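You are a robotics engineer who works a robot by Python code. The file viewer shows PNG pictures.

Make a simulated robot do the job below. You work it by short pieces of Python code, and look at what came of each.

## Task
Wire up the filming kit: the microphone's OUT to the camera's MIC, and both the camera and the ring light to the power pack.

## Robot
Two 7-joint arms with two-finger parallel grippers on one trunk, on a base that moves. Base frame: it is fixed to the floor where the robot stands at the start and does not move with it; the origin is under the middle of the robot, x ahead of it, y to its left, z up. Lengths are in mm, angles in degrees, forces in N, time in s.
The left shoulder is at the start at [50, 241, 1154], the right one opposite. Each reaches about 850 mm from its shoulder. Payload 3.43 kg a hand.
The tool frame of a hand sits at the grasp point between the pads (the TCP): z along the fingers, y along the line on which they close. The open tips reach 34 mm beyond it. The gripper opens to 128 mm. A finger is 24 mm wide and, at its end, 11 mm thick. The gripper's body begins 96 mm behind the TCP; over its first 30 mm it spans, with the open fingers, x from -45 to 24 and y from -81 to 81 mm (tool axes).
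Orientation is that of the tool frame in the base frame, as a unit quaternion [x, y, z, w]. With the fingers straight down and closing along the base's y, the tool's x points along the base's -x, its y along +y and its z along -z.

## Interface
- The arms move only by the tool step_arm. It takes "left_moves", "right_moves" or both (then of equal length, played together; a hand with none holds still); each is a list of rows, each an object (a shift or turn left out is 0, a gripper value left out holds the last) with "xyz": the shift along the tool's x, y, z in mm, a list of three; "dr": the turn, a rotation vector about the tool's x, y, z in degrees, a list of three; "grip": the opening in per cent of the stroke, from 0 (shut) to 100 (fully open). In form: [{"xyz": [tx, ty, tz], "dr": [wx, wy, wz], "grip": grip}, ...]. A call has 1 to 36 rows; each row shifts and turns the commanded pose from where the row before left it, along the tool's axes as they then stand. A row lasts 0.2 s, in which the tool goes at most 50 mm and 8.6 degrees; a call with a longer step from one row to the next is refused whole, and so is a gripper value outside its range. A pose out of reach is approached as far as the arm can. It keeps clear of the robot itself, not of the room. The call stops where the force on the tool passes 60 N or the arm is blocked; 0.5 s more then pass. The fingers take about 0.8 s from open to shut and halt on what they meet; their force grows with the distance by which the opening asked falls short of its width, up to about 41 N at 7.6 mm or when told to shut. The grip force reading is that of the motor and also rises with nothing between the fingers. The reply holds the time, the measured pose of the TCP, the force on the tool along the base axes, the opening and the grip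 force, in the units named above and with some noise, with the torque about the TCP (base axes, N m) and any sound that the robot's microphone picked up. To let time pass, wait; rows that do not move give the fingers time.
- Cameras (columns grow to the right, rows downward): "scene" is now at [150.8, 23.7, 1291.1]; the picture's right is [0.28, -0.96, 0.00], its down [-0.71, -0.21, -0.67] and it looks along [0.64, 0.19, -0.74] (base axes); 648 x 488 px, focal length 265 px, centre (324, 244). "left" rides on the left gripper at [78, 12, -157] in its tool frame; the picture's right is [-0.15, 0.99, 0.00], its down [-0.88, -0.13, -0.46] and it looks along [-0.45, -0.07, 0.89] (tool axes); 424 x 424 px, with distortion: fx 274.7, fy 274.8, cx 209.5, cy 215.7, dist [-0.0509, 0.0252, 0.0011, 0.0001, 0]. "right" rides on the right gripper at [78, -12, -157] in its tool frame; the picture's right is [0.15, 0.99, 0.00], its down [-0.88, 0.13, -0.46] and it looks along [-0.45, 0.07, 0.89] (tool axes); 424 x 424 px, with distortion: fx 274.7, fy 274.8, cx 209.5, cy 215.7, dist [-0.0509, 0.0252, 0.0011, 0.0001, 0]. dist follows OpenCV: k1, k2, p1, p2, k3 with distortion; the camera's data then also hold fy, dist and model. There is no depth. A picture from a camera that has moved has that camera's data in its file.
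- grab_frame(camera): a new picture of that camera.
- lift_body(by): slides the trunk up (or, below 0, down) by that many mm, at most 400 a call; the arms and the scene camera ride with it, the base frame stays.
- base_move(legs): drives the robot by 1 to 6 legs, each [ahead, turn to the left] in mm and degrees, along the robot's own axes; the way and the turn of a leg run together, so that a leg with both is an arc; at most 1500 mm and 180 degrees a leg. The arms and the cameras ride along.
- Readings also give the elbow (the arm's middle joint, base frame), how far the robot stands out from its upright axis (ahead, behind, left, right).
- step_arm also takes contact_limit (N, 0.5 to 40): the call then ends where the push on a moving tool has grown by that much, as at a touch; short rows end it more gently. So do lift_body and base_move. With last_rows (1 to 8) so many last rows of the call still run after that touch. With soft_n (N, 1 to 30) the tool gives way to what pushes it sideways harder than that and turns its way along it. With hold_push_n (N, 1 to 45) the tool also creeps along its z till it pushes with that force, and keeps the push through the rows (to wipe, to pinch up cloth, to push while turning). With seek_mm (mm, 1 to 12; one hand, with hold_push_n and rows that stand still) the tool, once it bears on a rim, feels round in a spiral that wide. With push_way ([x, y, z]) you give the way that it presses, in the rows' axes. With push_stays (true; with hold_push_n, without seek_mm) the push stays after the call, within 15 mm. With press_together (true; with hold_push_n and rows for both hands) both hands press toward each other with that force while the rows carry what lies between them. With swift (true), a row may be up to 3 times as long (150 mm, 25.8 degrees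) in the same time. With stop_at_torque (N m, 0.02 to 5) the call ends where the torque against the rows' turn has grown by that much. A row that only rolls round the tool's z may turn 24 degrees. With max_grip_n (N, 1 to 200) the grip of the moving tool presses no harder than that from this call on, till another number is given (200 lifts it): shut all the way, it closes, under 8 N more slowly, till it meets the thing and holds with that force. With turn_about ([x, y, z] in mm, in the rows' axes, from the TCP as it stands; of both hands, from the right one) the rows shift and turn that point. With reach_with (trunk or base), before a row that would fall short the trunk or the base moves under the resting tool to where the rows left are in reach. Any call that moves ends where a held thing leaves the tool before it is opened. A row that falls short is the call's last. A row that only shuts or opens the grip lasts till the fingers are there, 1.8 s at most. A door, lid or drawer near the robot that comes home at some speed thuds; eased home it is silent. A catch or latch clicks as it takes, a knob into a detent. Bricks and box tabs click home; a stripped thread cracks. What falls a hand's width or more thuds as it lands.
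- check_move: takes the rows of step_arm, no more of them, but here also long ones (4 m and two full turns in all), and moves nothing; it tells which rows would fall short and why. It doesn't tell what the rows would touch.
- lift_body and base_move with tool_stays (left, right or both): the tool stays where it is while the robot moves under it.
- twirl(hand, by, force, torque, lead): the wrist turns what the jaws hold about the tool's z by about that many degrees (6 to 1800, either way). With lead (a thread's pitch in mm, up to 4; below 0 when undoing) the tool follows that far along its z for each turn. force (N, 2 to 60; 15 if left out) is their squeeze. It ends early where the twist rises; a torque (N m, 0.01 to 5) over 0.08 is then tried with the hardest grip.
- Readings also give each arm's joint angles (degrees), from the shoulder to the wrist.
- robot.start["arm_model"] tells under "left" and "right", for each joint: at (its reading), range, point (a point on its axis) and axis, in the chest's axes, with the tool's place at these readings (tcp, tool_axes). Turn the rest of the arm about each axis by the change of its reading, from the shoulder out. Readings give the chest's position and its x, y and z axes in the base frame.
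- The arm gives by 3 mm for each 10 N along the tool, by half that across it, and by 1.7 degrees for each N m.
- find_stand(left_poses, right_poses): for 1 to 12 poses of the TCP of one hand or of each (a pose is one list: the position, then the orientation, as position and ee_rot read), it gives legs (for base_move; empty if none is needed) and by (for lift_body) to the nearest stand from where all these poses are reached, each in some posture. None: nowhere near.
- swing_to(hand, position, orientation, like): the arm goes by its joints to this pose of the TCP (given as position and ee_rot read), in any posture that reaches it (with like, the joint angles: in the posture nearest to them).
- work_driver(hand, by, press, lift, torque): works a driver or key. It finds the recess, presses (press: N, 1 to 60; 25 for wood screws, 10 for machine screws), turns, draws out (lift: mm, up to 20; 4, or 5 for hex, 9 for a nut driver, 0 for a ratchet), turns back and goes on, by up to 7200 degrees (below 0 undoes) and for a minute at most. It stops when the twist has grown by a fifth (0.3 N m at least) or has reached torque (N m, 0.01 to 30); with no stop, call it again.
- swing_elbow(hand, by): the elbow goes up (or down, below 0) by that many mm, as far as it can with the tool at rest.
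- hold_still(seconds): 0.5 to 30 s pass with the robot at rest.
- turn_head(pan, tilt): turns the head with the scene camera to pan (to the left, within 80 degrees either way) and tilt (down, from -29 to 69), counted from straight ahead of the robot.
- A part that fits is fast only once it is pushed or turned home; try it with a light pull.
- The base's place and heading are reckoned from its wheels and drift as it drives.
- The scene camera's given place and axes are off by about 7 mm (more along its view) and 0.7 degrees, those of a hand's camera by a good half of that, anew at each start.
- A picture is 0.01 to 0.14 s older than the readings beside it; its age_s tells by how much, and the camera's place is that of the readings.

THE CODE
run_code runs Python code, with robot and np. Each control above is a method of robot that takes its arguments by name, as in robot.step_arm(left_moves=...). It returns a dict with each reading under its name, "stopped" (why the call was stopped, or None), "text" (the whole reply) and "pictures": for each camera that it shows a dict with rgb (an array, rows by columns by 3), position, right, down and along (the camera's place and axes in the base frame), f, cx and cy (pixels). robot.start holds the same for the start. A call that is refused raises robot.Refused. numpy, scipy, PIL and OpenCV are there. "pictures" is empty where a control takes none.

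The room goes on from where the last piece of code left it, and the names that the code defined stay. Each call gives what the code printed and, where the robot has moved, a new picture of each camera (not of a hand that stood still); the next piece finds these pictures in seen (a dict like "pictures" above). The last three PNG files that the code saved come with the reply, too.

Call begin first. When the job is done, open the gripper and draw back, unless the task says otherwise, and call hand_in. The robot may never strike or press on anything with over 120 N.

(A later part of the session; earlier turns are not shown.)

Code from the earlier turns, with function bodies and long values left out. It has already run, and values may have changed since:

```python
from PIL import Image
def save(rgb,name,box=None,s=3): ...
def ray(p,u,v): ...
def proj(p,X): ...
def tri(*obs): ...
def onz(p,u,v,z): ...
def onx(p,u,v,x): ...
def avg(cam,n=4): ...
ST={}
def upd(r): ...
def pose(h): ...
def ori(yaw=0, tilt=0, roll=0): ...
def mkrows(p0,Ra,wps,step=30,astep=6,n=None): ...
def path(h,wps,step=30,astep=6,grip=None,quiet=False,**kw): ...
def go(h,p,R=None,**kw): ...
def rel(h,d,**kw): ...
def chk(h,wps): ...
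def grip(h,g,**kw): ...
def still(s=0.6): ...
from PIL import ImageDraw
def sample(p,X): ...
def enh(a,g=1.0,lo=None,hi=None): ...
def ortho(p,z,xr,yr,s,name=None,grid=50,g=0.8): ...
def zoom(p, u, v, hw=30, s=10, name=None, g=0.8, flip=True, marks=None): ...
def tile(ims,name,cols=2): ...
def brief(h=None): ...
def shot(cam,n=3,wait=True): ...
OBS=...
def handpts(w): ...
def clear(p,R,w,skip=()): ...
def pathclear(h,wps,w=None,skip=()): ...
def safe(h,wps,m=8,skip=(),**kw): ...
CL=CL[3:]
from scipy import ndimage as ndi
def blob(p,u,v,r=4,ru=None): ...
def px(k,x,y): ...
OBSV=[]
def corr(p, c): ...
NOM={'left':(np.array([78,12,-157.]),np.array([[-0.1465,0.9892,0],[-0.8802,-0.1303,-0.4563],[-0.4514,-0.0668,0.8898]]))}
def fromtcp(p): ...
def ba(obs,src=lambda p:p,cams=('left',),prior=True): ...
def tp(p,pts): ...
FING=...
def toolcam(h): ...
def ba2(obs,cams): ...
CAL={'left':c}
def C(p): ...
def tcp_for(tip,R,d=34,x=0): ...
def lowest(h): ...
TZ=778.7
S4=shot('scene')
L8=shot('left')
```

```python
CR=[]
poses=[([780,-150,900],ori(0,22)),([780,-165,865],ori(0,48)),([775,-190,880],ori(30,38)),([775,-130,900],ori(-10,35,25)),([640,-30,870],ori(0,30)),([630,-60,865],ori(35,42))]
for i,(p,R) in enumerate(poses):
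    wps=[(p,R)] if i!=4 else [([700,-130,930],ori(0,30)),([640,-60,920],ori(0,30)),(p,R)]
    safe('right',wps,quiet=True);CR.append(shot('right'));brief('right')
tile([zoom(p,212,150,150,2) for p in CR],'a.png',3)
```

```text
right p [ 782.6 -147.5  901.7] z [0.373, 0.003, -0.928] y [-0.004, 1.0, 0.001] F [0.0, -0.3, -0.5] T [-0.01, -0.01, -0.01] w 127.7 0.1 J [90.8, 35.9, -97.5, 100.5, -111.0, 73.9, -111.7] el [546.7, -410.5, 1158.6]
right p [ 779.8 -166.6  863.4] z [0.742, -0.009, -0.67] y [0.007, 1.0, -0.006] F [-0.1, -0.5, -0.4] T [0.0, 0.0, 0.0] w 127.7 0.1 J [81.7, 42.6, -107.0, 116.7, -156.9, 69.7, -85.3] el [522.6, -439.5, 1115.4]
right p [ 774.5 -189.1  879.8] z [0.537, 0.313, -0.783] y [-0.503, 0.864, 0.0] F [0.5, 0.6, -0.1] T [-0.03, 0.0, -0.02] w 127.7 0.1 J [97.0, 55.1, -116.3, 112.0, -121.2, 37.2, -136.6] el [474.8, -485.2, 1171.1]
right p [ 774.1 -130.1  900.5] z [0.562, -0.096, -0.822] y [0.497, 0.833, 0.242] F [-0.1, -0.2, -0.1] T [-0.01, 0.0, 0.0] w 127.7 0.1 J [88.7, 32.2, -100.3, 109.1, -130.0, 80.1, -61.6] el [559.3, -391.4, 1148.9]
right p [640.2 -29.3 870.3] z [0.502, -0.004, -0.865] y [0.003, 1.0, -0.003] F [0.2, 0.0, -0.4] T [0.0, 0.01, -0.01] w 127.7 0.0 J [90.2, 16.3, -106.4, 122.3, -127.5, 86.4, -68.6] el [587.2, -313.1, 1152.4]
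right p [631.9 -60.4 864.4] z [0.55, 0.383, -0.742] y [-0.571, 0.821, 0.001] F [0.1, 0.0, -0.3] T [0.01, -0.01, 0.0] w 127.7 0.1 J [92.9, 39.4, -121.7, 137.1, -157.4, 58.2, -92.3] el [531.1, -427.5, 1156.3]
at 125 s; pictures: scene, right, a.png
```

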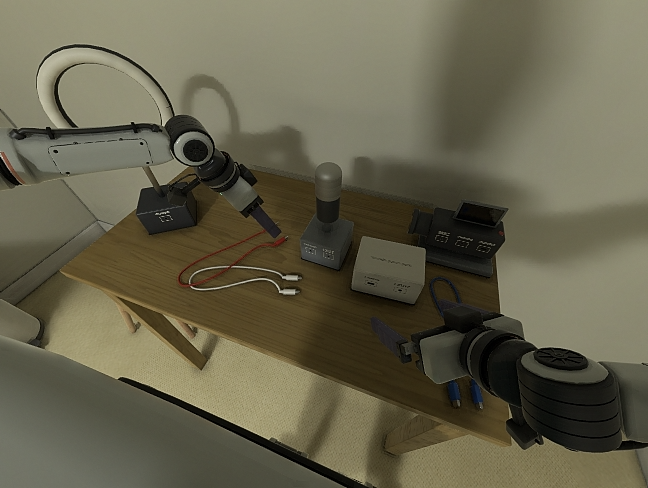

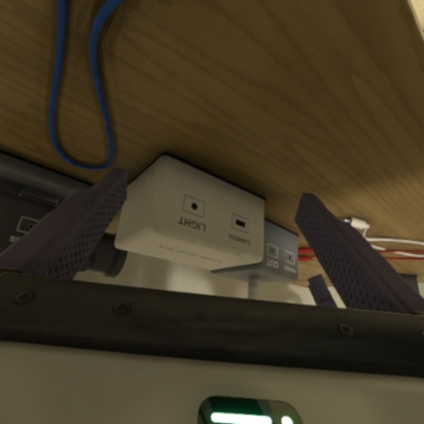

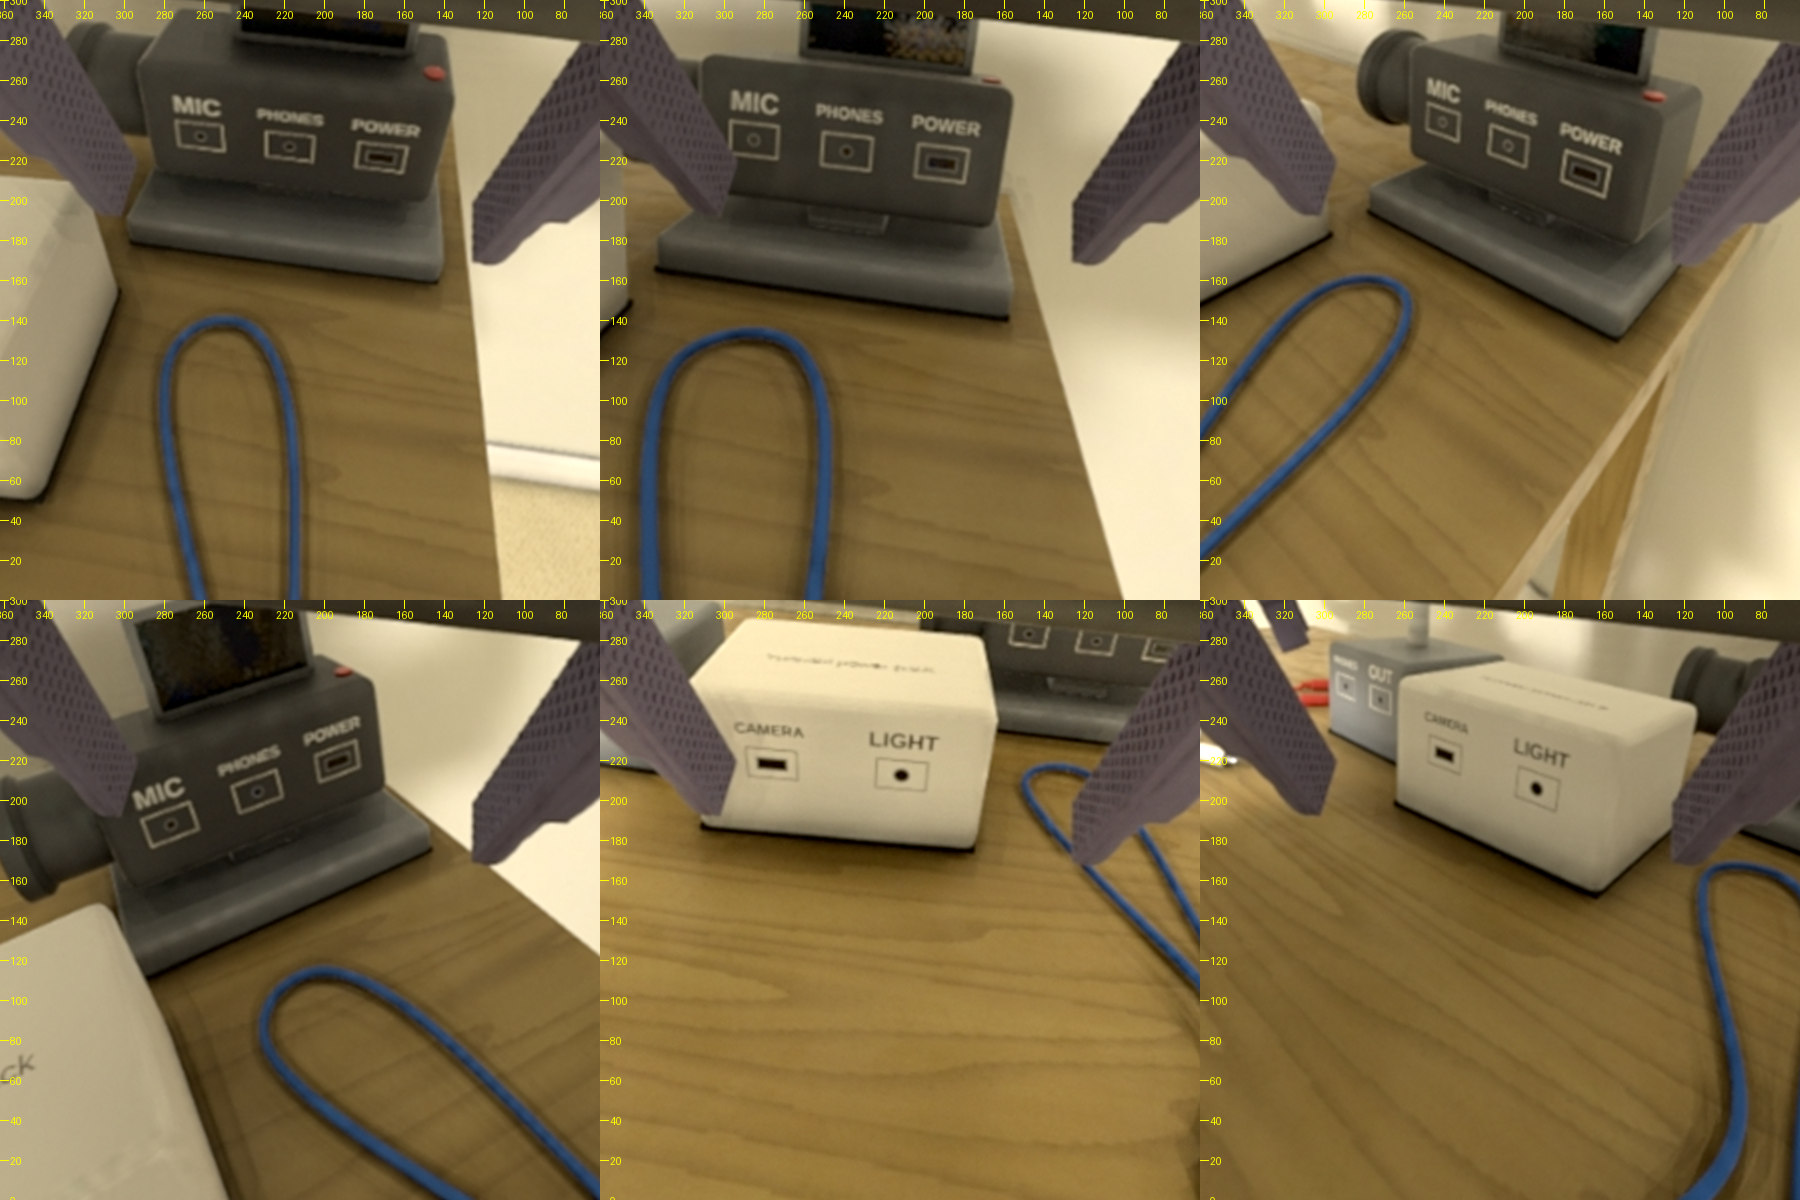

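```python
NOM['right']=(np.array([78,-12,-157.]),np.array([[0.1465,0.9892,0],[-0.8802,0.1303,-0.4563],[-0.4514,0.0668,0.8898]]))
CAL['right']=np.zeros(6)
def facept(X,yaw,a,b):  # a to the left, b up
    return np.array(X)+np.multiply.outer(a,np.array([-np.sin(np.radians(yaw)),np.cos(np.radians(yaw)),0]))+np.multiply.outer(b,np.array([0,0,1.]))
def faceview(p,X,yaw,hw=22,hh=16,s=12):
    A,B=np.meshgrid(np.arange(hw,-hw,-1/s),np.arange(hh,-hh,-1/s));return sample(p,facept(X,yaw,A,B))
init={0:{'cm':(200,136),'cp':(289,146),'cw':(381,157)},1:{'cm':(754,140),'cp':(846,151),'cw':(941,163)},2:{'cm':(1442,122),'cp':(1508,146),'cw':(1585,174)},3:{'cm':(170,825),'cp':(257,791),'cw':(337,762)},4:{'pc':(772,764),'pl':(901,775),'cm':(1029,635),'cp':(1096,641)},5:{'pc':(1444,754),'pl':(1536,789),'mp':(1345,686),'mo':(1380,699)}}
OBR=[(CR[k],n,np.array(px(k,*xy))) for k,d in init.items() for n,xy in d.items()]
XS={n:tri(*[(C(p),*uv) for p,m,uv in OBR+OBSV if m==n]) for n in['cm','cp','cw','pc','pl','mo','mp']};print(XS)
ims=[Image.fromarray(enh(faceview(C(p),XS[n][0],y))) for p,n,y in[(CR[1],'cm',0),(CR[1],'cw',0),(CR[4],'pc',6),(CR[4],'pl',6),(CL[4],'mo',-3),(CL[1],'pc',6)]]
tile(ims,'a.png',3)
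p=CR[1];m=proj(fromtcp(p),tp(p,[(x,y,34) for x in(-12,12) for y in(-64,64)]));print(m)
tile([zoom(p,118,185,30,8,marks=m,g=0.6),zoom(p,305,205,30,8,marks=m,g=0.6)],'b.png')
```

```text
{'cm': (array([858.6, -87.8, 848.4]), array([0.8, 1.6, 1.1, 0.5, 0.7])), 'cp': (array([ 859.5, -132.6,  848.9]), array([0.8, 1.3, 1.5, 0.6, 1.3])), 'cw': (array([ 860.7, -177.5,  848.2]), array([0.9, 0.9, 1.3, 0.6])), 'pc': (array([698.3,  35.3, 826.1]), array([1.2, 1.7, 1.7, 1.5, 0.3, 1.5, 0.7, 1.2])), 'pl': (array([702.4, -23.9, 826.5]), array([1.3, 0.9, 1.8, 0.7, 0.2, 0.6])), 'mo': (array([736.8, 140.8, 825.8]), array([2.8, 1.7, 1.2, 0.1, 1.5, 1.7, 0.8, 1.1])), 'mp': (array([737.4, 184.3, 826.4]), array([2.1, 0.9, 1.2, 2.2, 1. , 1.1]))}
[[124.2 196.3]
 [288.2 218.2]
 [124.5 165.9]
 [296.9 190.2]]
at 125 s; pictures: a.png, b.png
```

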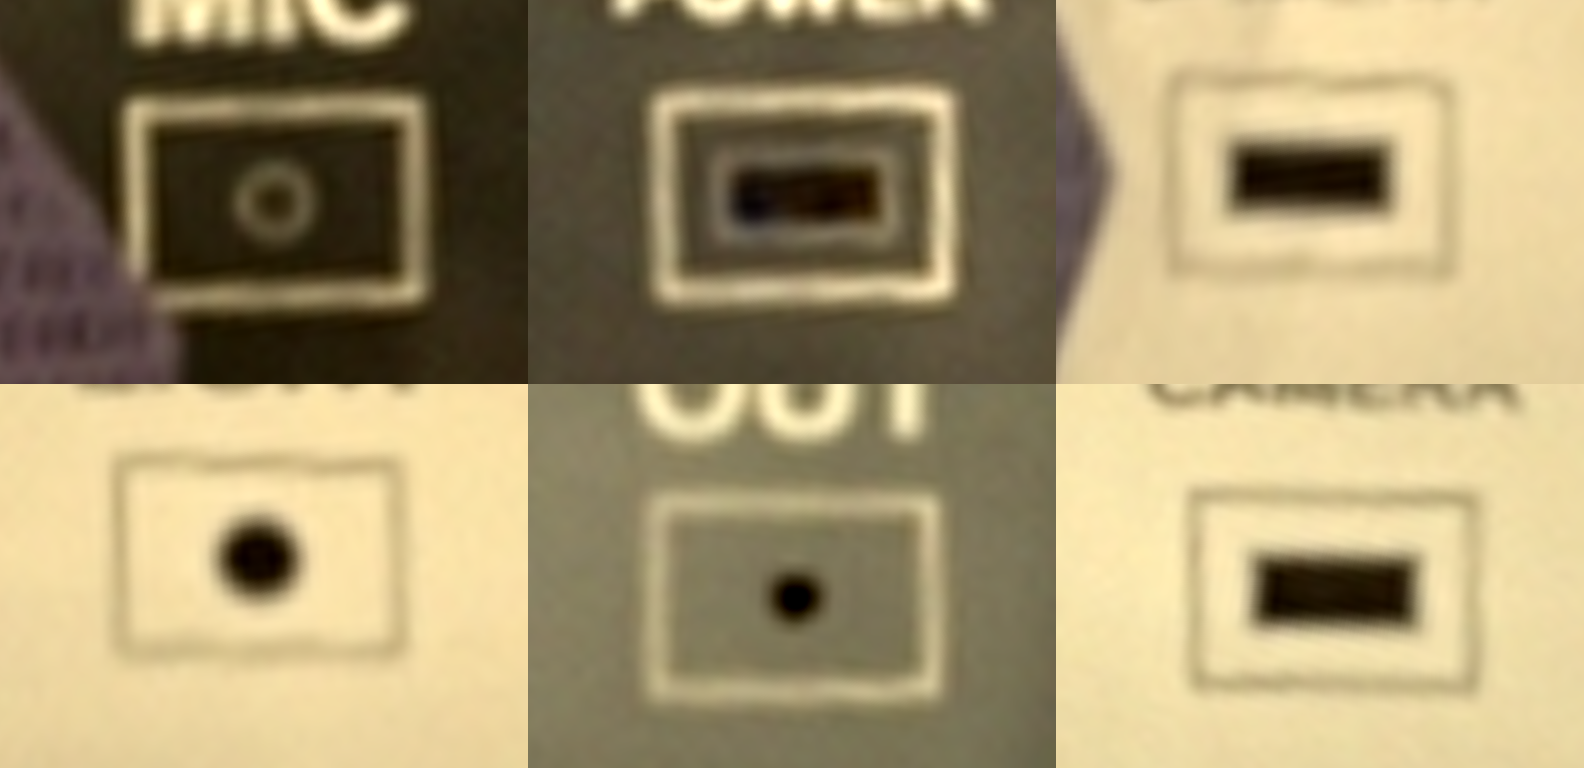

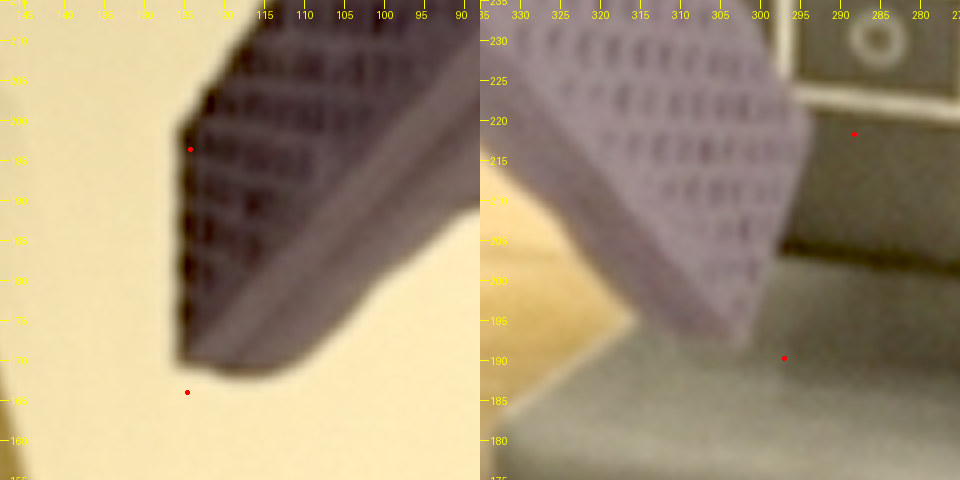

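```python
FW,FH=11.7,8.0
def frame(p,X,yaw,dark=False,sides='LRTB',verbose=False):
    # ridge points of the printed frame; returns the pixel of its centre and the ridge pixels
    g=np.asarray(p['rgb'],float).mean(2)*(-1 if dark else 1);off=np.zeros(2)
    def val(A,B):
        uv=proj(p,facept(X,yaw,A.ravel(),B.ravel()));return ndi.map_coordinates(g,[uv[:,1],uv[:,0]],order=3,mode='nearest').reshape(A.shape)
    for it,rg in enumerate([3.0,2.0,2.0]):
        t=np.arange(-rg,rg+.01,.1);pos={}
        for s in sides:
            if s in'LR':
                c=off[0]+(FW if s=='L' else -FW);A,B=np.meshgrid(c+t,off[1]+np.linspace(-5,5,11))
            else:
                c=off[1]+(FH if s=='T' else -FH);B,A=np.meshgrid(c+t,off[0]+np.linspace(-8,8,17))
            pr=val(A,B).mean(0);w=np.clip(pr-(pr.min()+0.5*(pr.max()-pr.min())),0,None);pos[s]=c+(w*t).sum()/w.sum()
        off=np.array([np.mean([pos[s]-(FW if s=='L' else -FW) for s in sides if s in'LR']),np.mean([pos[s]-(FH if s=='T' else -FH) for s in sides if s in'TB'])])
    size=(pos.get('L',np.nan)-pos.get('R',np.nan),pos.get('T',np.nan)-pos.get('B',np.nan))
    if verbose: print('off',np.round(off,2).tolist(),'size',np.round(size,2).tolist())
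    return proj(p,facept(X,yaw,off[0],off[1]))[0],off,size
YAW={'cm':0,'cp':0,'cw':0,'pc':5,'pl':5,'mo':-2,'mp':-2}
OB2=[]
for p,n,uv in OBR:
    if n in('pc','pl'): u2=blob(p,*uv,6 if n=='pc' else 5,10 if n=='pc' else 5)
    else:
        u2,off,size=frame(C(p),XS[n][0],YAW[n])
    if np.linalg.norm(u2-uv)<1.5: OB2.append((p,n,u2))
    else: print('drop',n,u2,uv)
FING['right']=[((-12,-63.85,34),(126,199.3)),((12,-63.85,34),(126,169)),((-12,63.85,34),(293.5,220)),((12,63.85,34),(301.7,192))]
c,X,res=ba2(OBSV+OB2,['left','right']);print(res[-8:])
CAL['left'],CAL['right']=c[:6],c[6:];SOCK=X
for a,b in[('mo','mp'),('pl','pc'),('cw','cm')]:
    d=X[b]-X[a];print(a,b,np.linalg.norm(d),np.degrees(np.arctan2(-d[0],d[1])))
```

```text
rms 0.582 [-0.4, 3.07, 0.12, 0.13, 0.21, -0.19, -1.77, -0.89, 3.21, 0.33, -0.15, 0.19] {'cm': array([860.1, -90.5, 845.3]), 'cp': array([ 859.9, -135.3,  845.8]), 'cw': array([ 860. , -179.8,  846.1]), 'mo': array([739.3, 140.5, 824.4]), 'mp': array([741.1, 184.2, 824.3]), 'pc': array([700.7,  34. , 824.3]), 'pl': array([704.6, -25.7, 824.8])}
[[ 1.4  0.2]
 [ 0.2 -1. ]
 [-0.7  0.8]
 [-0.6 -0.3]
 [ 0.1 -0.1]
 [ 0.4 -0.5]
 [-0.9  0.5]
 [-0.4  0.2]]
mo mp 43.71879582783305 -2.4037177663689735
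pl pc 59.80824296924825 3.7726226587751164
cw cm 89.27704026813606 -0.03334688376135419
at 125 s; pictures: none, as the robot has not moved
```

```python
OBS['table']=((510,-235,700),(1070,740,TZ))
R=ori(-27,16)
safe('left',[(tcp_for([773,284,812],R),R)],grip=26)
L9=shot('left')
tile([zoom(L8,188,165,35,10),zoom(L9,208,165,35,10)],'a.png')
```

```text
Traceback (most recent call last):
  File "code34", line 4, in <module>
    safe('left',[(tcp_for([773,284,812],R),R)],grip=26)
    ~~~~^^^^^^^^^^^^^^^^^^^^^^^^^^^^^^^^^^^^^^^^^^^^^^^
  File "code19", line 41, in safe
    if min(c.values())<m: raise Exception(f'too near {c}')
                          ^^^^^^^^^^^^^^^^^^^^^^^^^^^^^^^^
Exception: too near {'micbase': 4.2, 'michead': 8.3, 'table': 30.0}
at 125 s; pictures: none, as the robot has not moved
```

```python
OBS.update({'micbase':((738,108,700),(842,213,853)),'michead':((765,135,850),(816,186,1030)),'pack':((698,-65,700),(812,80,855)),
 'camplate':((836,-215,700),(945,-55,800)),'cambody':((859,-205,700),(925,-10,886)),'camscreen':((880,-180,880),(920,-95,940))})
def drawobs(p,s=2.2):
    im=Image.fromarray(enh(p['rgb'],0.8)).resize((int(p['rgb'].shape[1]*s),int(p['rgb'].shape[0]*s)),Image.BICUBIC);d=ImageDraw.Draw(im)
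    for n,(a,b) in OBS.items():
        if n in('table','wall'): continue
        a=np.array(a,float);a[2]=max(a[2],TZ);cs=np.array([[(a,b)[(i>>k)&1][k] for k in range(3)] for i in range(8)],float)
        rel_=cs-p['position'];dd=rel_@p['along']
        if (dd<0.55*np.linalg.norm(rel_,axis=1)).any(): continue
        uv=(proj(p,cs)+.5)*s
        for i in range(8):
            for k in range(3):
                if not (i>>k)&1: d.line([*uv[i],*uv[i|1<<k]],fill=(0,255,0))
    return im
tile([drawobs(C(q)).rotate(180) for q in(CL[3],CL[5],CR[2],CR[5])],'a.png')
drawobs(S4).save('b.png')
```

```text
at 125 s; pictures: a.png, b.png
```

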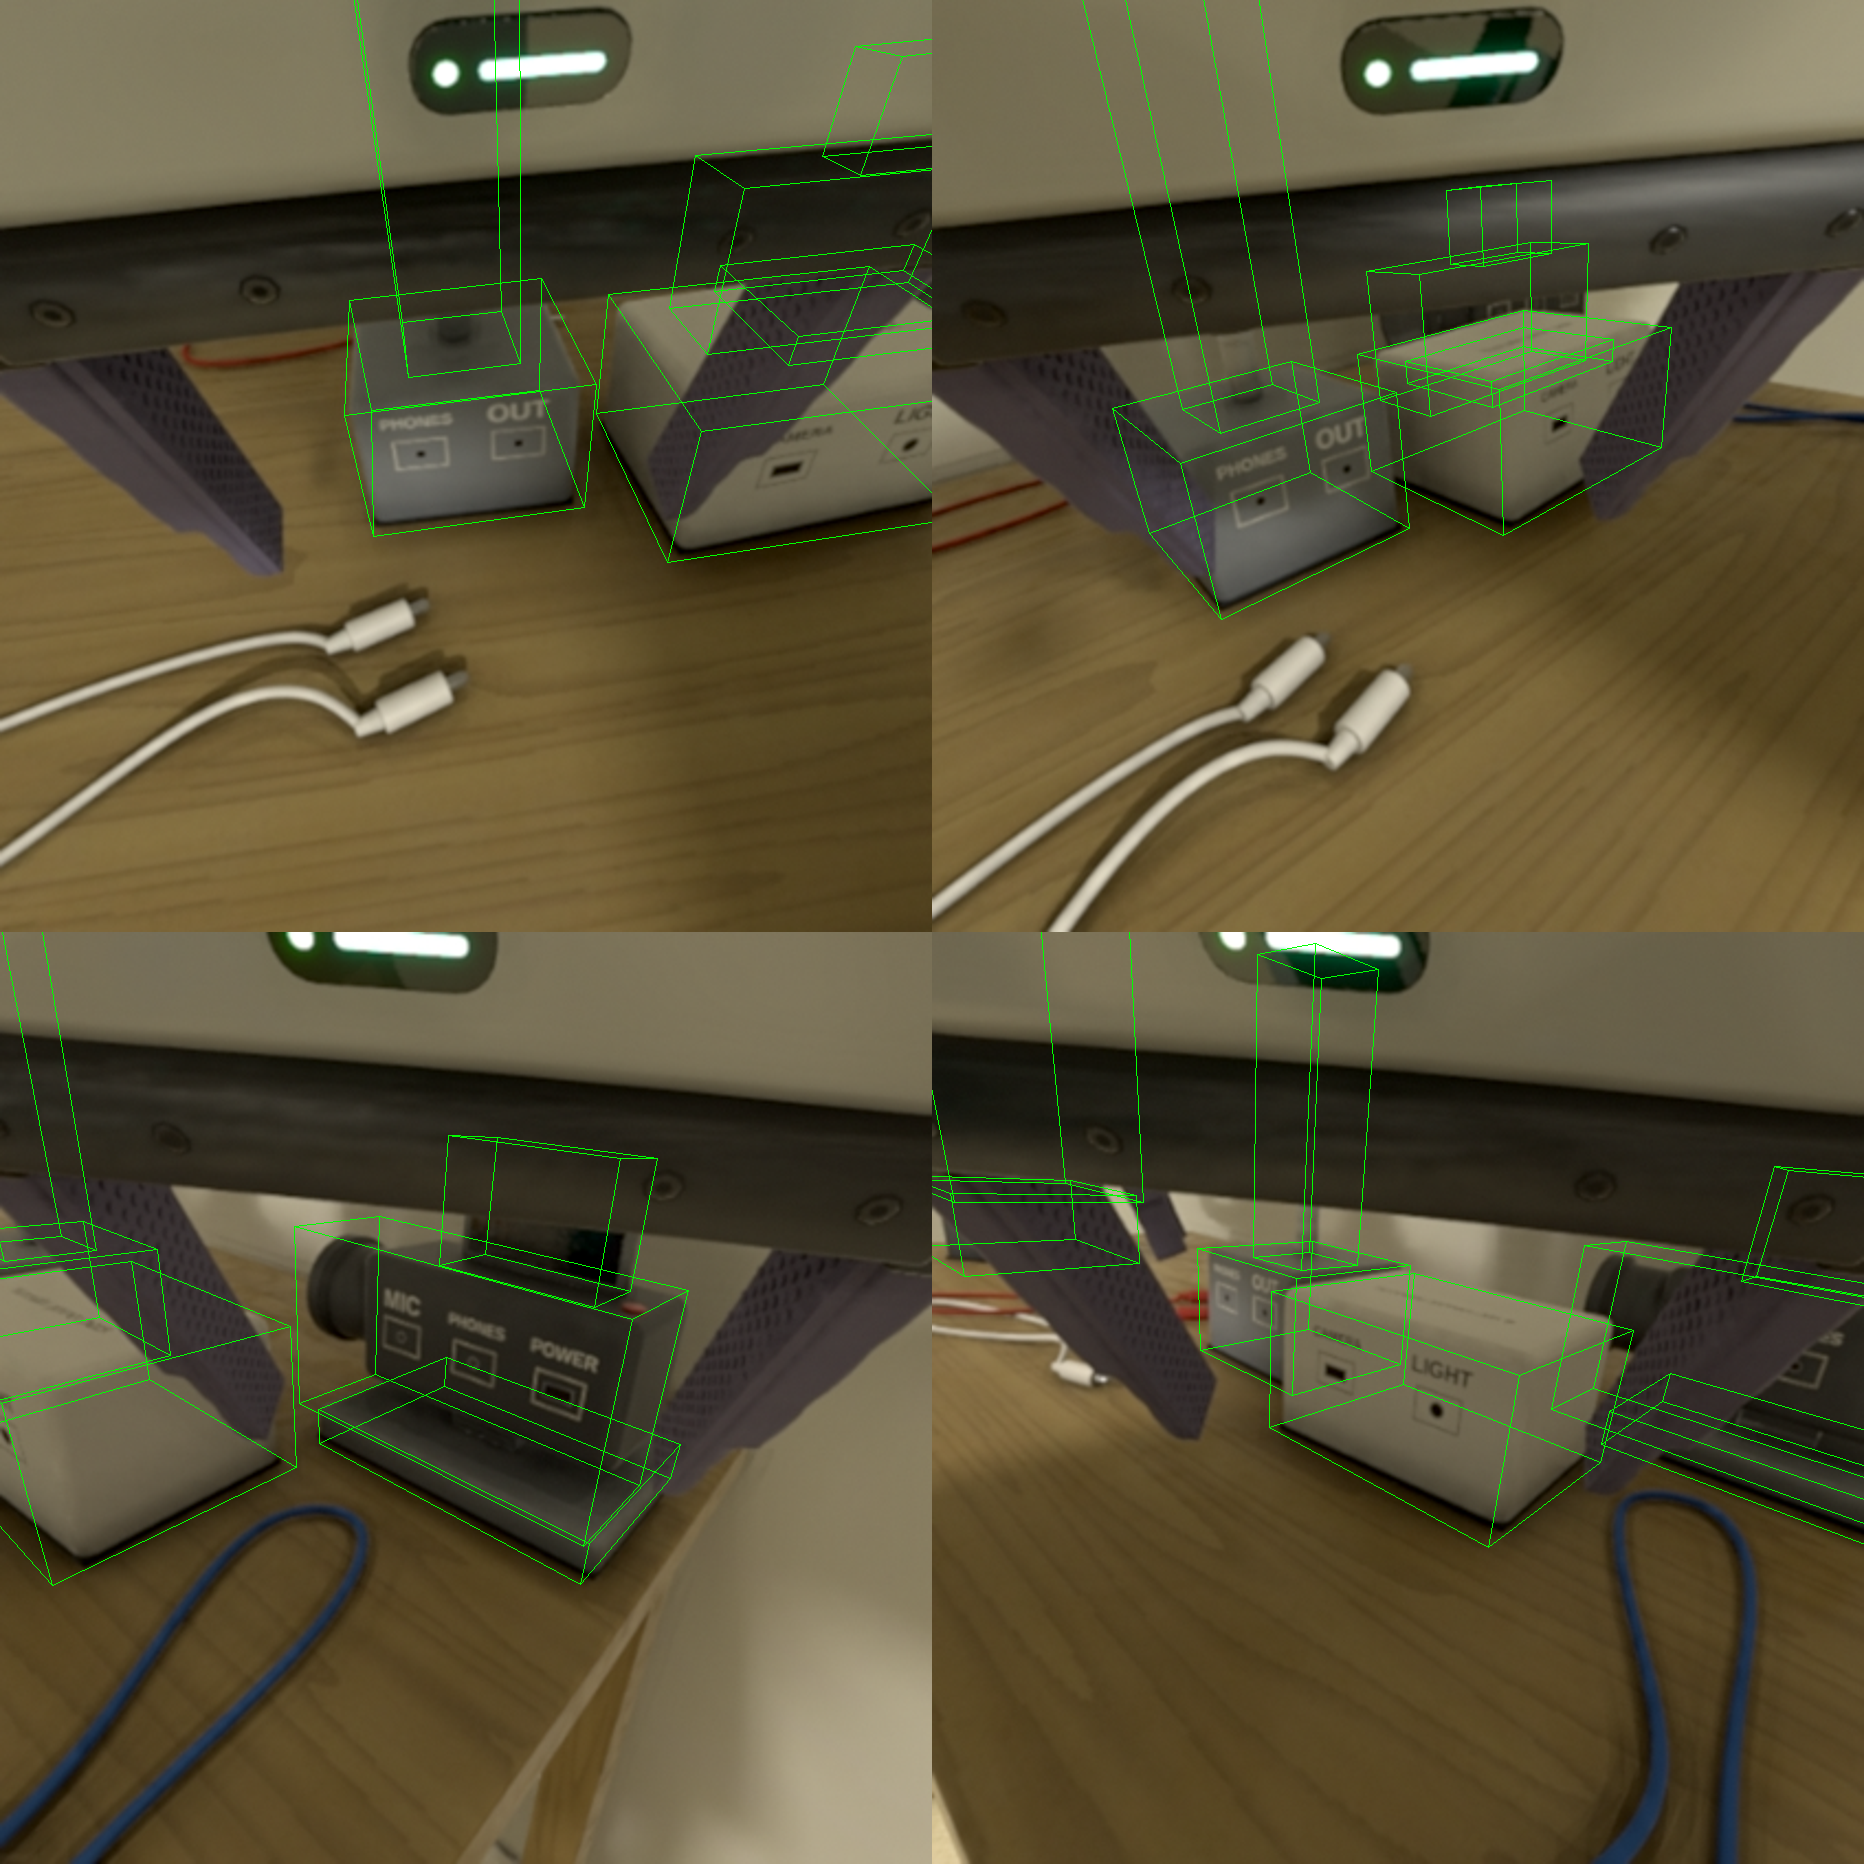

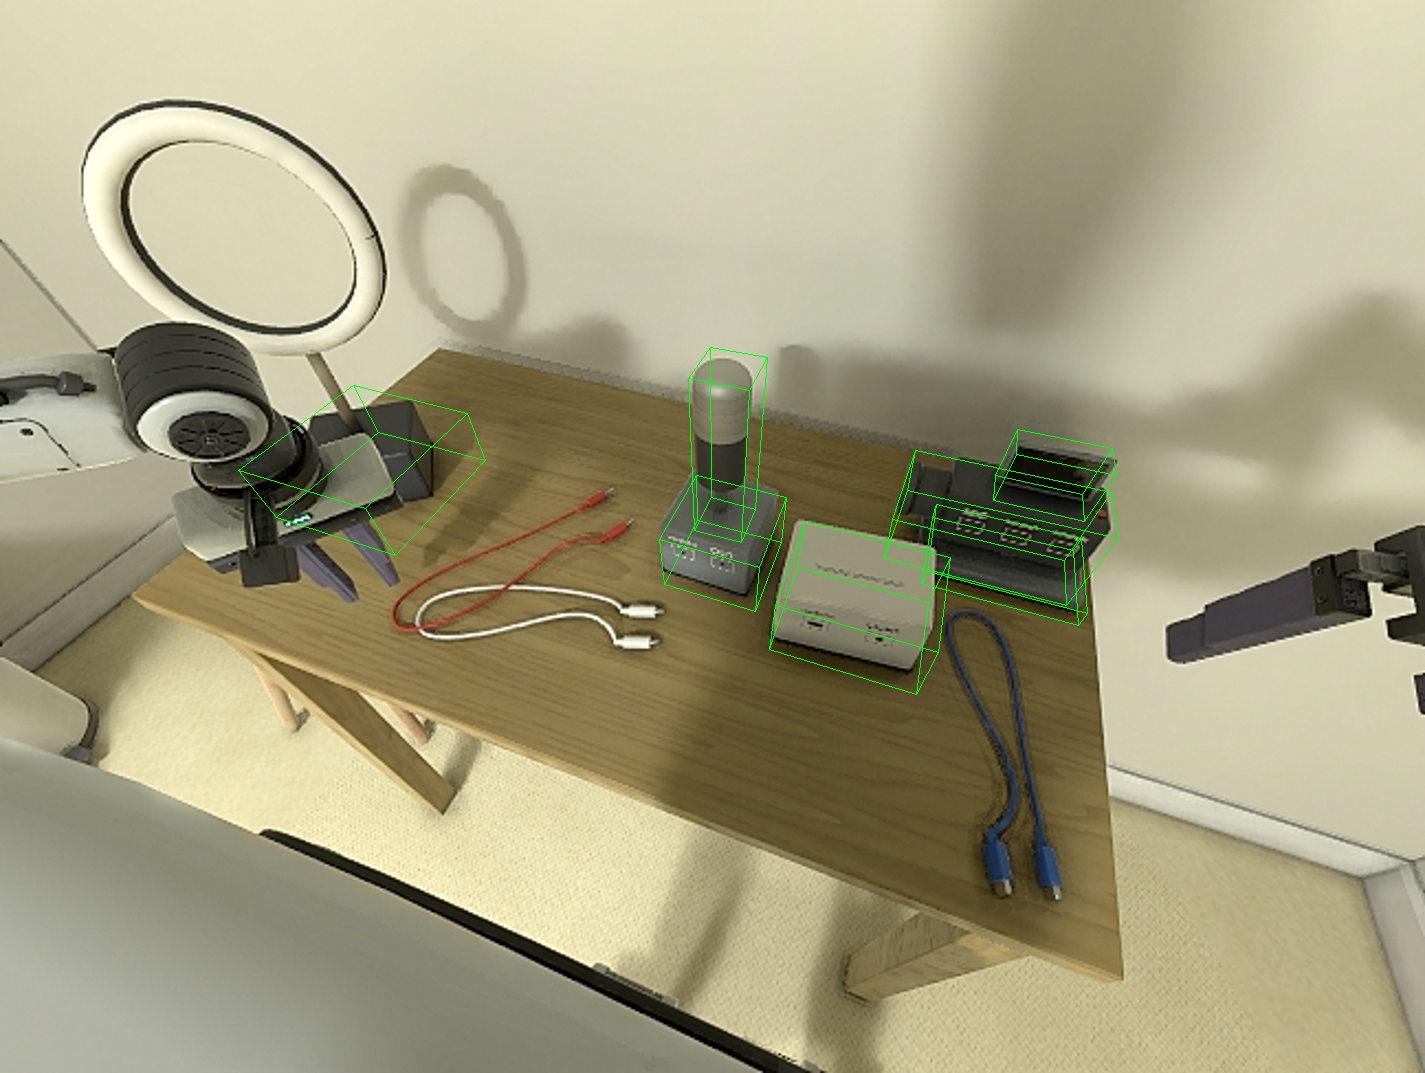

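```python
R=ori(-27,16)
safe('left',[(tcp_for([773,284,812],R),R)],grip=26)
L9=shot('left')
tile([zoom(L8,188,165,35,10),zoom(L9,208,165,35,10)],'a.png')
```

```text
left p [761.2 289.4 843.8] z [0.246, -0.127, -0.961] y [0.455, 0.89, -0.0] F [-0.3, 0.0, -0.6] T [0.02, -0.02, -0.02] w 49.2 0.0 J [85.5, 57.9, -99.8, 97.0, 82.0, -61.3, 14.3] el [470.5, 491.6, 1140.7]
at 127 s; pictures: scene, left, a.png
```

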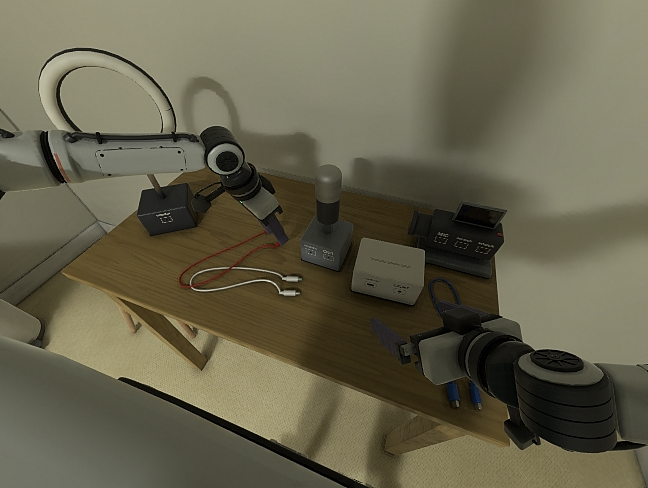

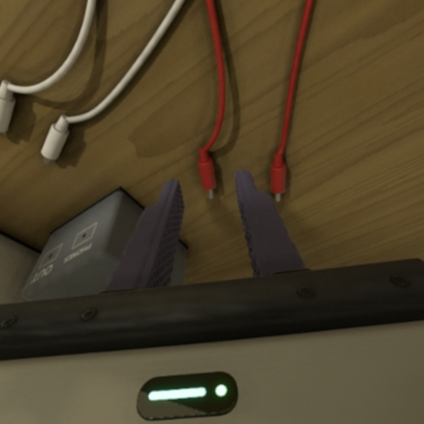

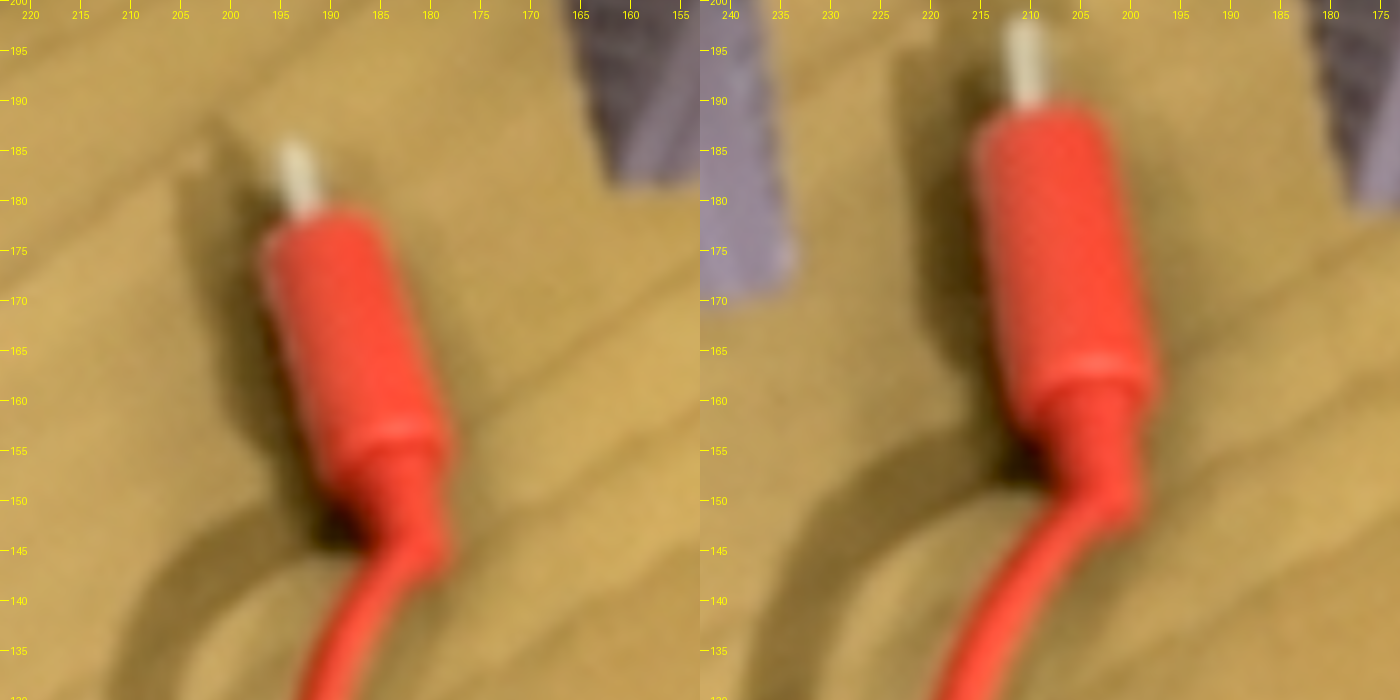

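```python
R=ori(-95,40)
safe('left',[([765,310,880],ori(-50,25)),([785,335,850],R)],grip=70)
L10=shot('left')
m=proj(C(L10),[[775,284,786]])[0]
zoom(L10,m[0],m[1]-10,60,8,'a.png')
```

```text
Traceback (most recent call last):
  File "code37", line 3, in <module>
    safe('left',[([765,310,880],ori(-50,25)),([785,335,850],R)],grip=70)
    ~~~~^^^^^^^^^^^^^^^^^^^^^^^^^^^^^^^^^^^^^^^^^^^^^^^^^^^^^^^^^^^^^^^^
  File "code19", line 41, in safe
    if min(c.values())<m: raise Exception(f'too near {c}')
                          ^^^^^^^^^^^^^^^^^^^^^^^^^^^^^^^^
Exception: too near {'ring': -53.9, 'ringbase': 28.0, 'table': 32.9}
at 127 s; pictures: none, as the robot has not moved
```

```python
safe('left',[([745,300,880],ori(-10,22)),([728,275,860],ori(35,35))],grip=100)
L10=shot('left')
m=proj(C(L10),[[775,284,786]])[0];print(m)
zoom(L10,m[0],m[1],50,10,'a.png')
```

```text
Traceback (most recent call last):
  File "code38", line 2, in <module>
    safe('left',[([745,300,880],ori(-10,22)),([728,275,860],ori(35,35))],grip=100)
    ~~~~^^^^^^^^^^^^^^^^^^^^^^^^^^^^^^^^^^^^^^^^^^^^^^^^^^^^^^^^^^^^^^^^^^^^^^^^^^
  File "code19", line 41, in safe
    if min(c.values())<m: raise Exception(f'too near {c}')
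                          ^^^^^^^^^^^^^^^^^^^^^^^^^^^^^^^^
Exception: too near {'micbase': -3.2, 'michead': 6.6, 'table': 34.1}
at 127 s; pictures: none, as the robot has not moved
```

```python
safe('left',[([745,305,880],ori(-10,22)),([735,275,870],ori(30,35))])
L10=shot('left')
m=proj(C(L10),[[775,284,786]])[0];print(m)
zoom(L10,m[0],m[1],50,10,'a.png')
```

```text
Traceback (most recent call last):
  File "code39", line 2, in <module>
    safe('left',[([745,305,880],ori(-10,22)),([735,275,870],ori(30,35))])
    ~~~~^^^^^^^^^^^^^^^^^^^^^^^^^^^^^^^^^^^^^^^^^^^^^^^^^^^^^^^^^^^^^^^^^
  File "code19", line 41, in safe
    if min(c.values())<m: raise Exception(f'too near {c}')
                          ^^^^^^^^^^^^^^^^^^^^^^^^^^^^^^^^
Exception: too near {'michead': 4.1, 'micbase': 25.6, 'table': 34.1}
at 127 s; pictures: none, as the robot has not moved
```

```python
safe('left',[([735,305,860],ori(-10,35)),([715,295,850],ori(3,52))])
L10=shot('left')
m=proj(C(L10),[[775,284,786]])[0];print(m)
zoom(L10,m[0],m[1],50,10,'a.png')
```

```text
left p [717.5 295.6 851.1] z [0.787, 0.04, -0.616] y [-0.056, 0.998, -0.007] F [0.1, 0.1, 0.7] T [0.02, 0.04, 0.0] w 32.9 0.1 J [63.9, 71.8, -98.4, 129.3, 4.6, -59.6, 92.5] el [392.7, 525.8, 1106.3]
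[190. 154.]
at 130 s; pictures: scene, left, a.png
```

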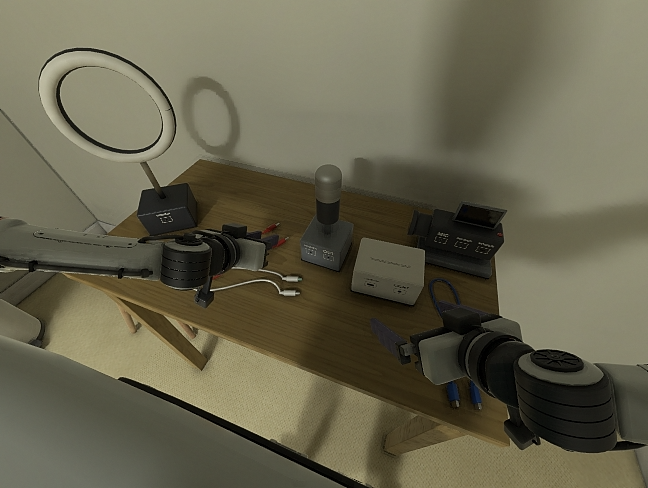

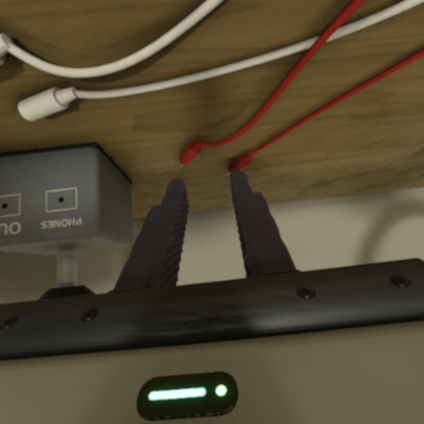

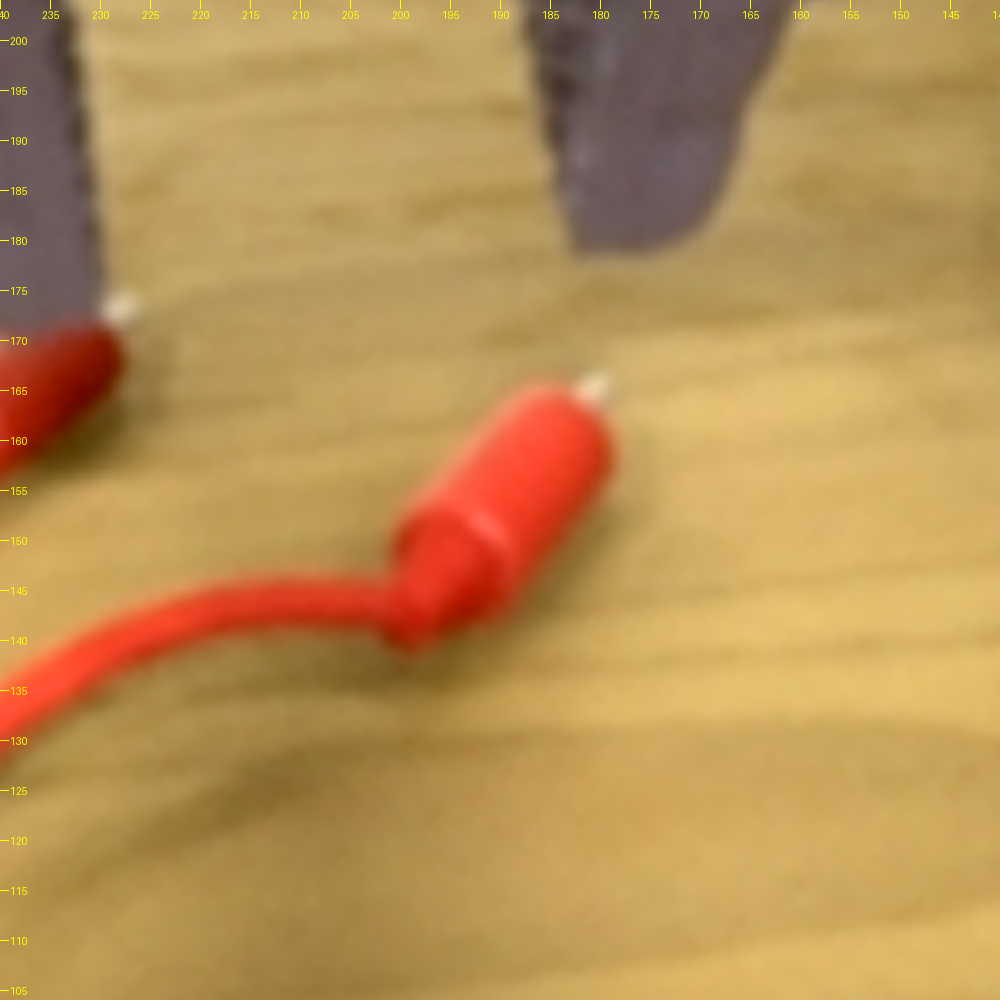

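```python
tip=tri((C(L8),194,185.3),(C(L9),211,197.3),(C(L10),180.3,165.7));tail=tri((C(L8),181,144.3),(C(L9),201.8,149),(C(L10),199,141.8))
rear=tri((C(L8),184,152.8),(C(L9),204.3,159),(C(L10),195,147.3))
print(tip,tail,rear)
def ang(d): return np.degrees(np.arctan2(d[1],d[0])).round(1),np.degrees(np.arctan2(d[2],np.hypot(d[0],d[1]))).round(1),np.linalg.norm(d).round(1)
print(ang(tip[0]-tail[0]),ang(tip[0]-rear[0]))
```

```text
(array([794.1, 272.6, 788.1]), array([1.1, 1.1, 0.2])) (array([751.5, 293.7, 786.9]), array([1.2, 1.2, 0.1])) (array([759.7, 290. , 787.3]), array([1.1, 1.2, 0.4]))
(np.float64(-26.4), np.float64(1.4), np.float64(47.5)) (np.float64(-26.8), np.float64(1.2), np.float64(38.6))
at 130 s; pictures: none, as the robot has not moved
```

```python
def descend(h,xy,R,z0=None,lim=3):
    # fingertip centre to xy, then down to the table
    zlow=min(R.apply([x,0,34])[2] for x in(-12,12))-R.apply([0,0,34])[2]
    for zz in(22,9):
        go(h,tcp_for([xy[0],xy[1],TZ-zlow+zz],R),R,step=10,quiet=True,**({'contact_limit':4} if zz<15 else {}))
        if ST['stopped']: return
    go(h,tcp_for([xy[0],xy[1],TZ-zlow-5],R),R,step=1.2,contact_limit=lim,quiet=True)
    still(0.5);brief(h);p,R_=pose(h);print('lowest',lowest(h),'tip',p+R_.apply([0,0,34]))
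R=ori(-26.5,17)
safe('left',[([740,300,865],ori(-12,30)),(tcp_for([770.3,284.6,810],R),R)])
descend('left',[770.3,284.6],R)
L11=shot('left')
zoom(L11,208,175,50,10,'a.png')
```

```text
left p [762.7 289.1 842.1] z [0.263, -0.126, -0.957] y [0.45, 0.893, 0.006] F [0.0, -0.6, 0.9] T [0.02, 0.02, 0.0] w 32.9 0.1 J [86.7, 58.3, -101.4, 98.2, 81.1, -60.0, 15.9] el [467.2, 491.4, 1142.7]
left p [761.  288.5 816.2] z [0.266, -0.131, -0.955] y [0.441, 0.897, -0.0] F [0.3, 0.5, 1.2] T [0.02, 0.0, -0.03] w 32.9 0.0 J [83.4, 57.9, -101.8, 97.2, 79.0, -56.6, 16.8] el [466.6, 490.7, 1128.0]
  >> ["stopped in row 10 (left hand): the force on the tool changed by as much as was asked; the commanded pose now lies on the row's line, as far along as the tool got"]
left p [761.1 288.4 816.2] z [0.266, -0.131, -0.955] y [0.441, 0.897, -0.0] F [-0.4, 0.4, 0.3] T [0.0, 0.0, 0.0] w 32.9 0.2 J [83.4, 57.9, -101.8, 97.2, 79.0, -56.6, 16.8] el [466.6, 490.7, 1128.0]
lowest 780.1693643208066 tip [770.1 283.9 783.7]
at 138 s; pictures: scene, left, a.png
```

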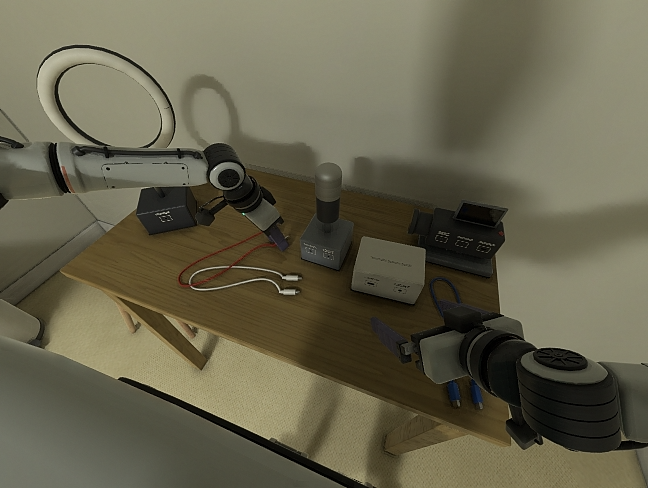

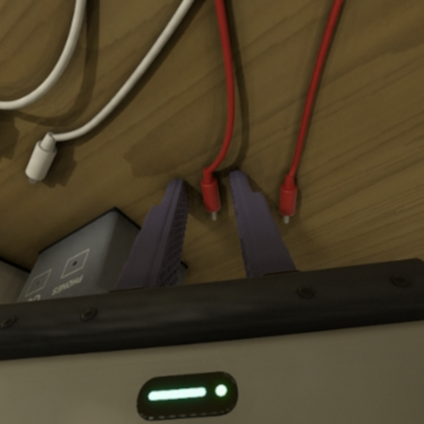

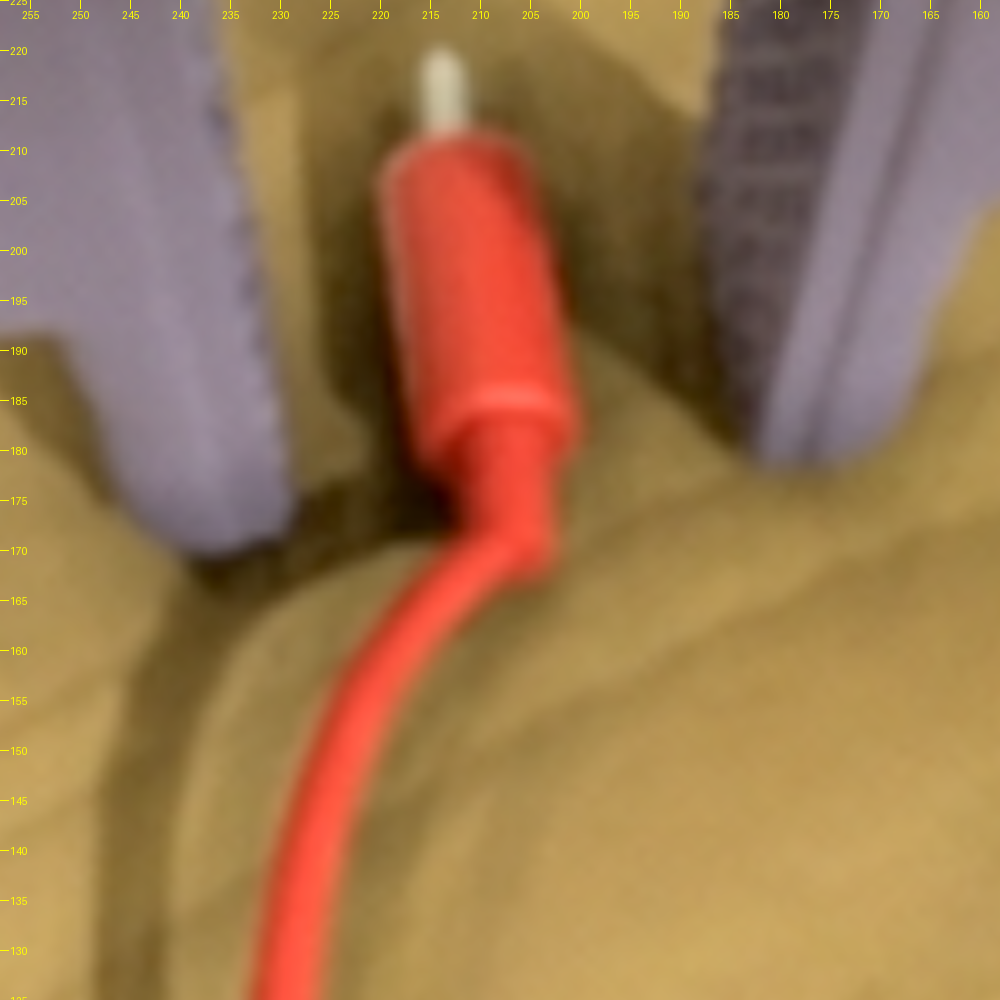

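```python
def intool(p,X,h=None):
    h=h or p['cam'];return p[h+'_R'].inv().apply(np.array(X)-p[h+'_p'])
zt=lowest('left')
a=intool(L11,onz(C(L11),214,219.3,zt+6));b=intool(L11,onz(C(L11),208.3,180,zt+6));print(a,b)
def tstep(h,xyz=(0,0,0),dr=(0,0,0),n=1,show=True,**kw):
    r=upd(robot.step_arm(**{h+'_moves':[{'xyz':[float(x)/n for x in xyz],'dr':[float(x)/n for x in dr]} for i in range(n)]},**kw))
    if show: brief(h)
    return r
def wstep(h,d,n=1,**kw): return tstep(h,pose(h)[1].inv().apply(d),n=n,**kw)
tstep('left',[0,(a[1]+2*b[1])/3,0])
grip('left',0,max_grip_n=200)
L12=shot('left')
wstep('left',[0,0,40],n=5)
L13=shot('left')
tile([zoom(L12,208,185,40,10),zoom(L13,208,185,40,10)],'a.png')
```

```text
[-28.9   0.3  40.4] [ 9.5  1.2 28.5]
left p [761.1 288.4 816.3] z [0.266, -0.131, -0.955] y [0.441, 0.897, -0.0] F [0.4, 0.4, -0.4] T [0.02, 0.02, 0.0] w 32.9 0.0 J [83.4, 57.9, -101.8, 97.2, 79.0, -56.6, 16.8] el [466.6, 490.7, 1128.0]
left p [761.3 288.6 816. ] z [0.266, -0.131, -0.955] y [0.441, 0.897, -0.0] F [0.9, 0.2, -0.3] T [0.04, 0.04, -0.03] w 10.2 41.0 J [83.4, 58.0, -101.8, 97.2, 79.0, -56.6, 16.7] el [466.8, 492.6, 1129.9]
left p [760.9 288.  855.8] z [0.266, -0.131, -0.955] y [0.441, 0.897, -0.0] F [0.4, -0.1, -1.6] T [-0.01, 0.0, -0.02] w 10.2 41.3 J [86.9, 59.4, -99.2, 99.6, 81.5, -61.8, 16.4] el [462.1, 495.3, 1141.0]
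at 142 s; pictures: scene, left, a.png
```

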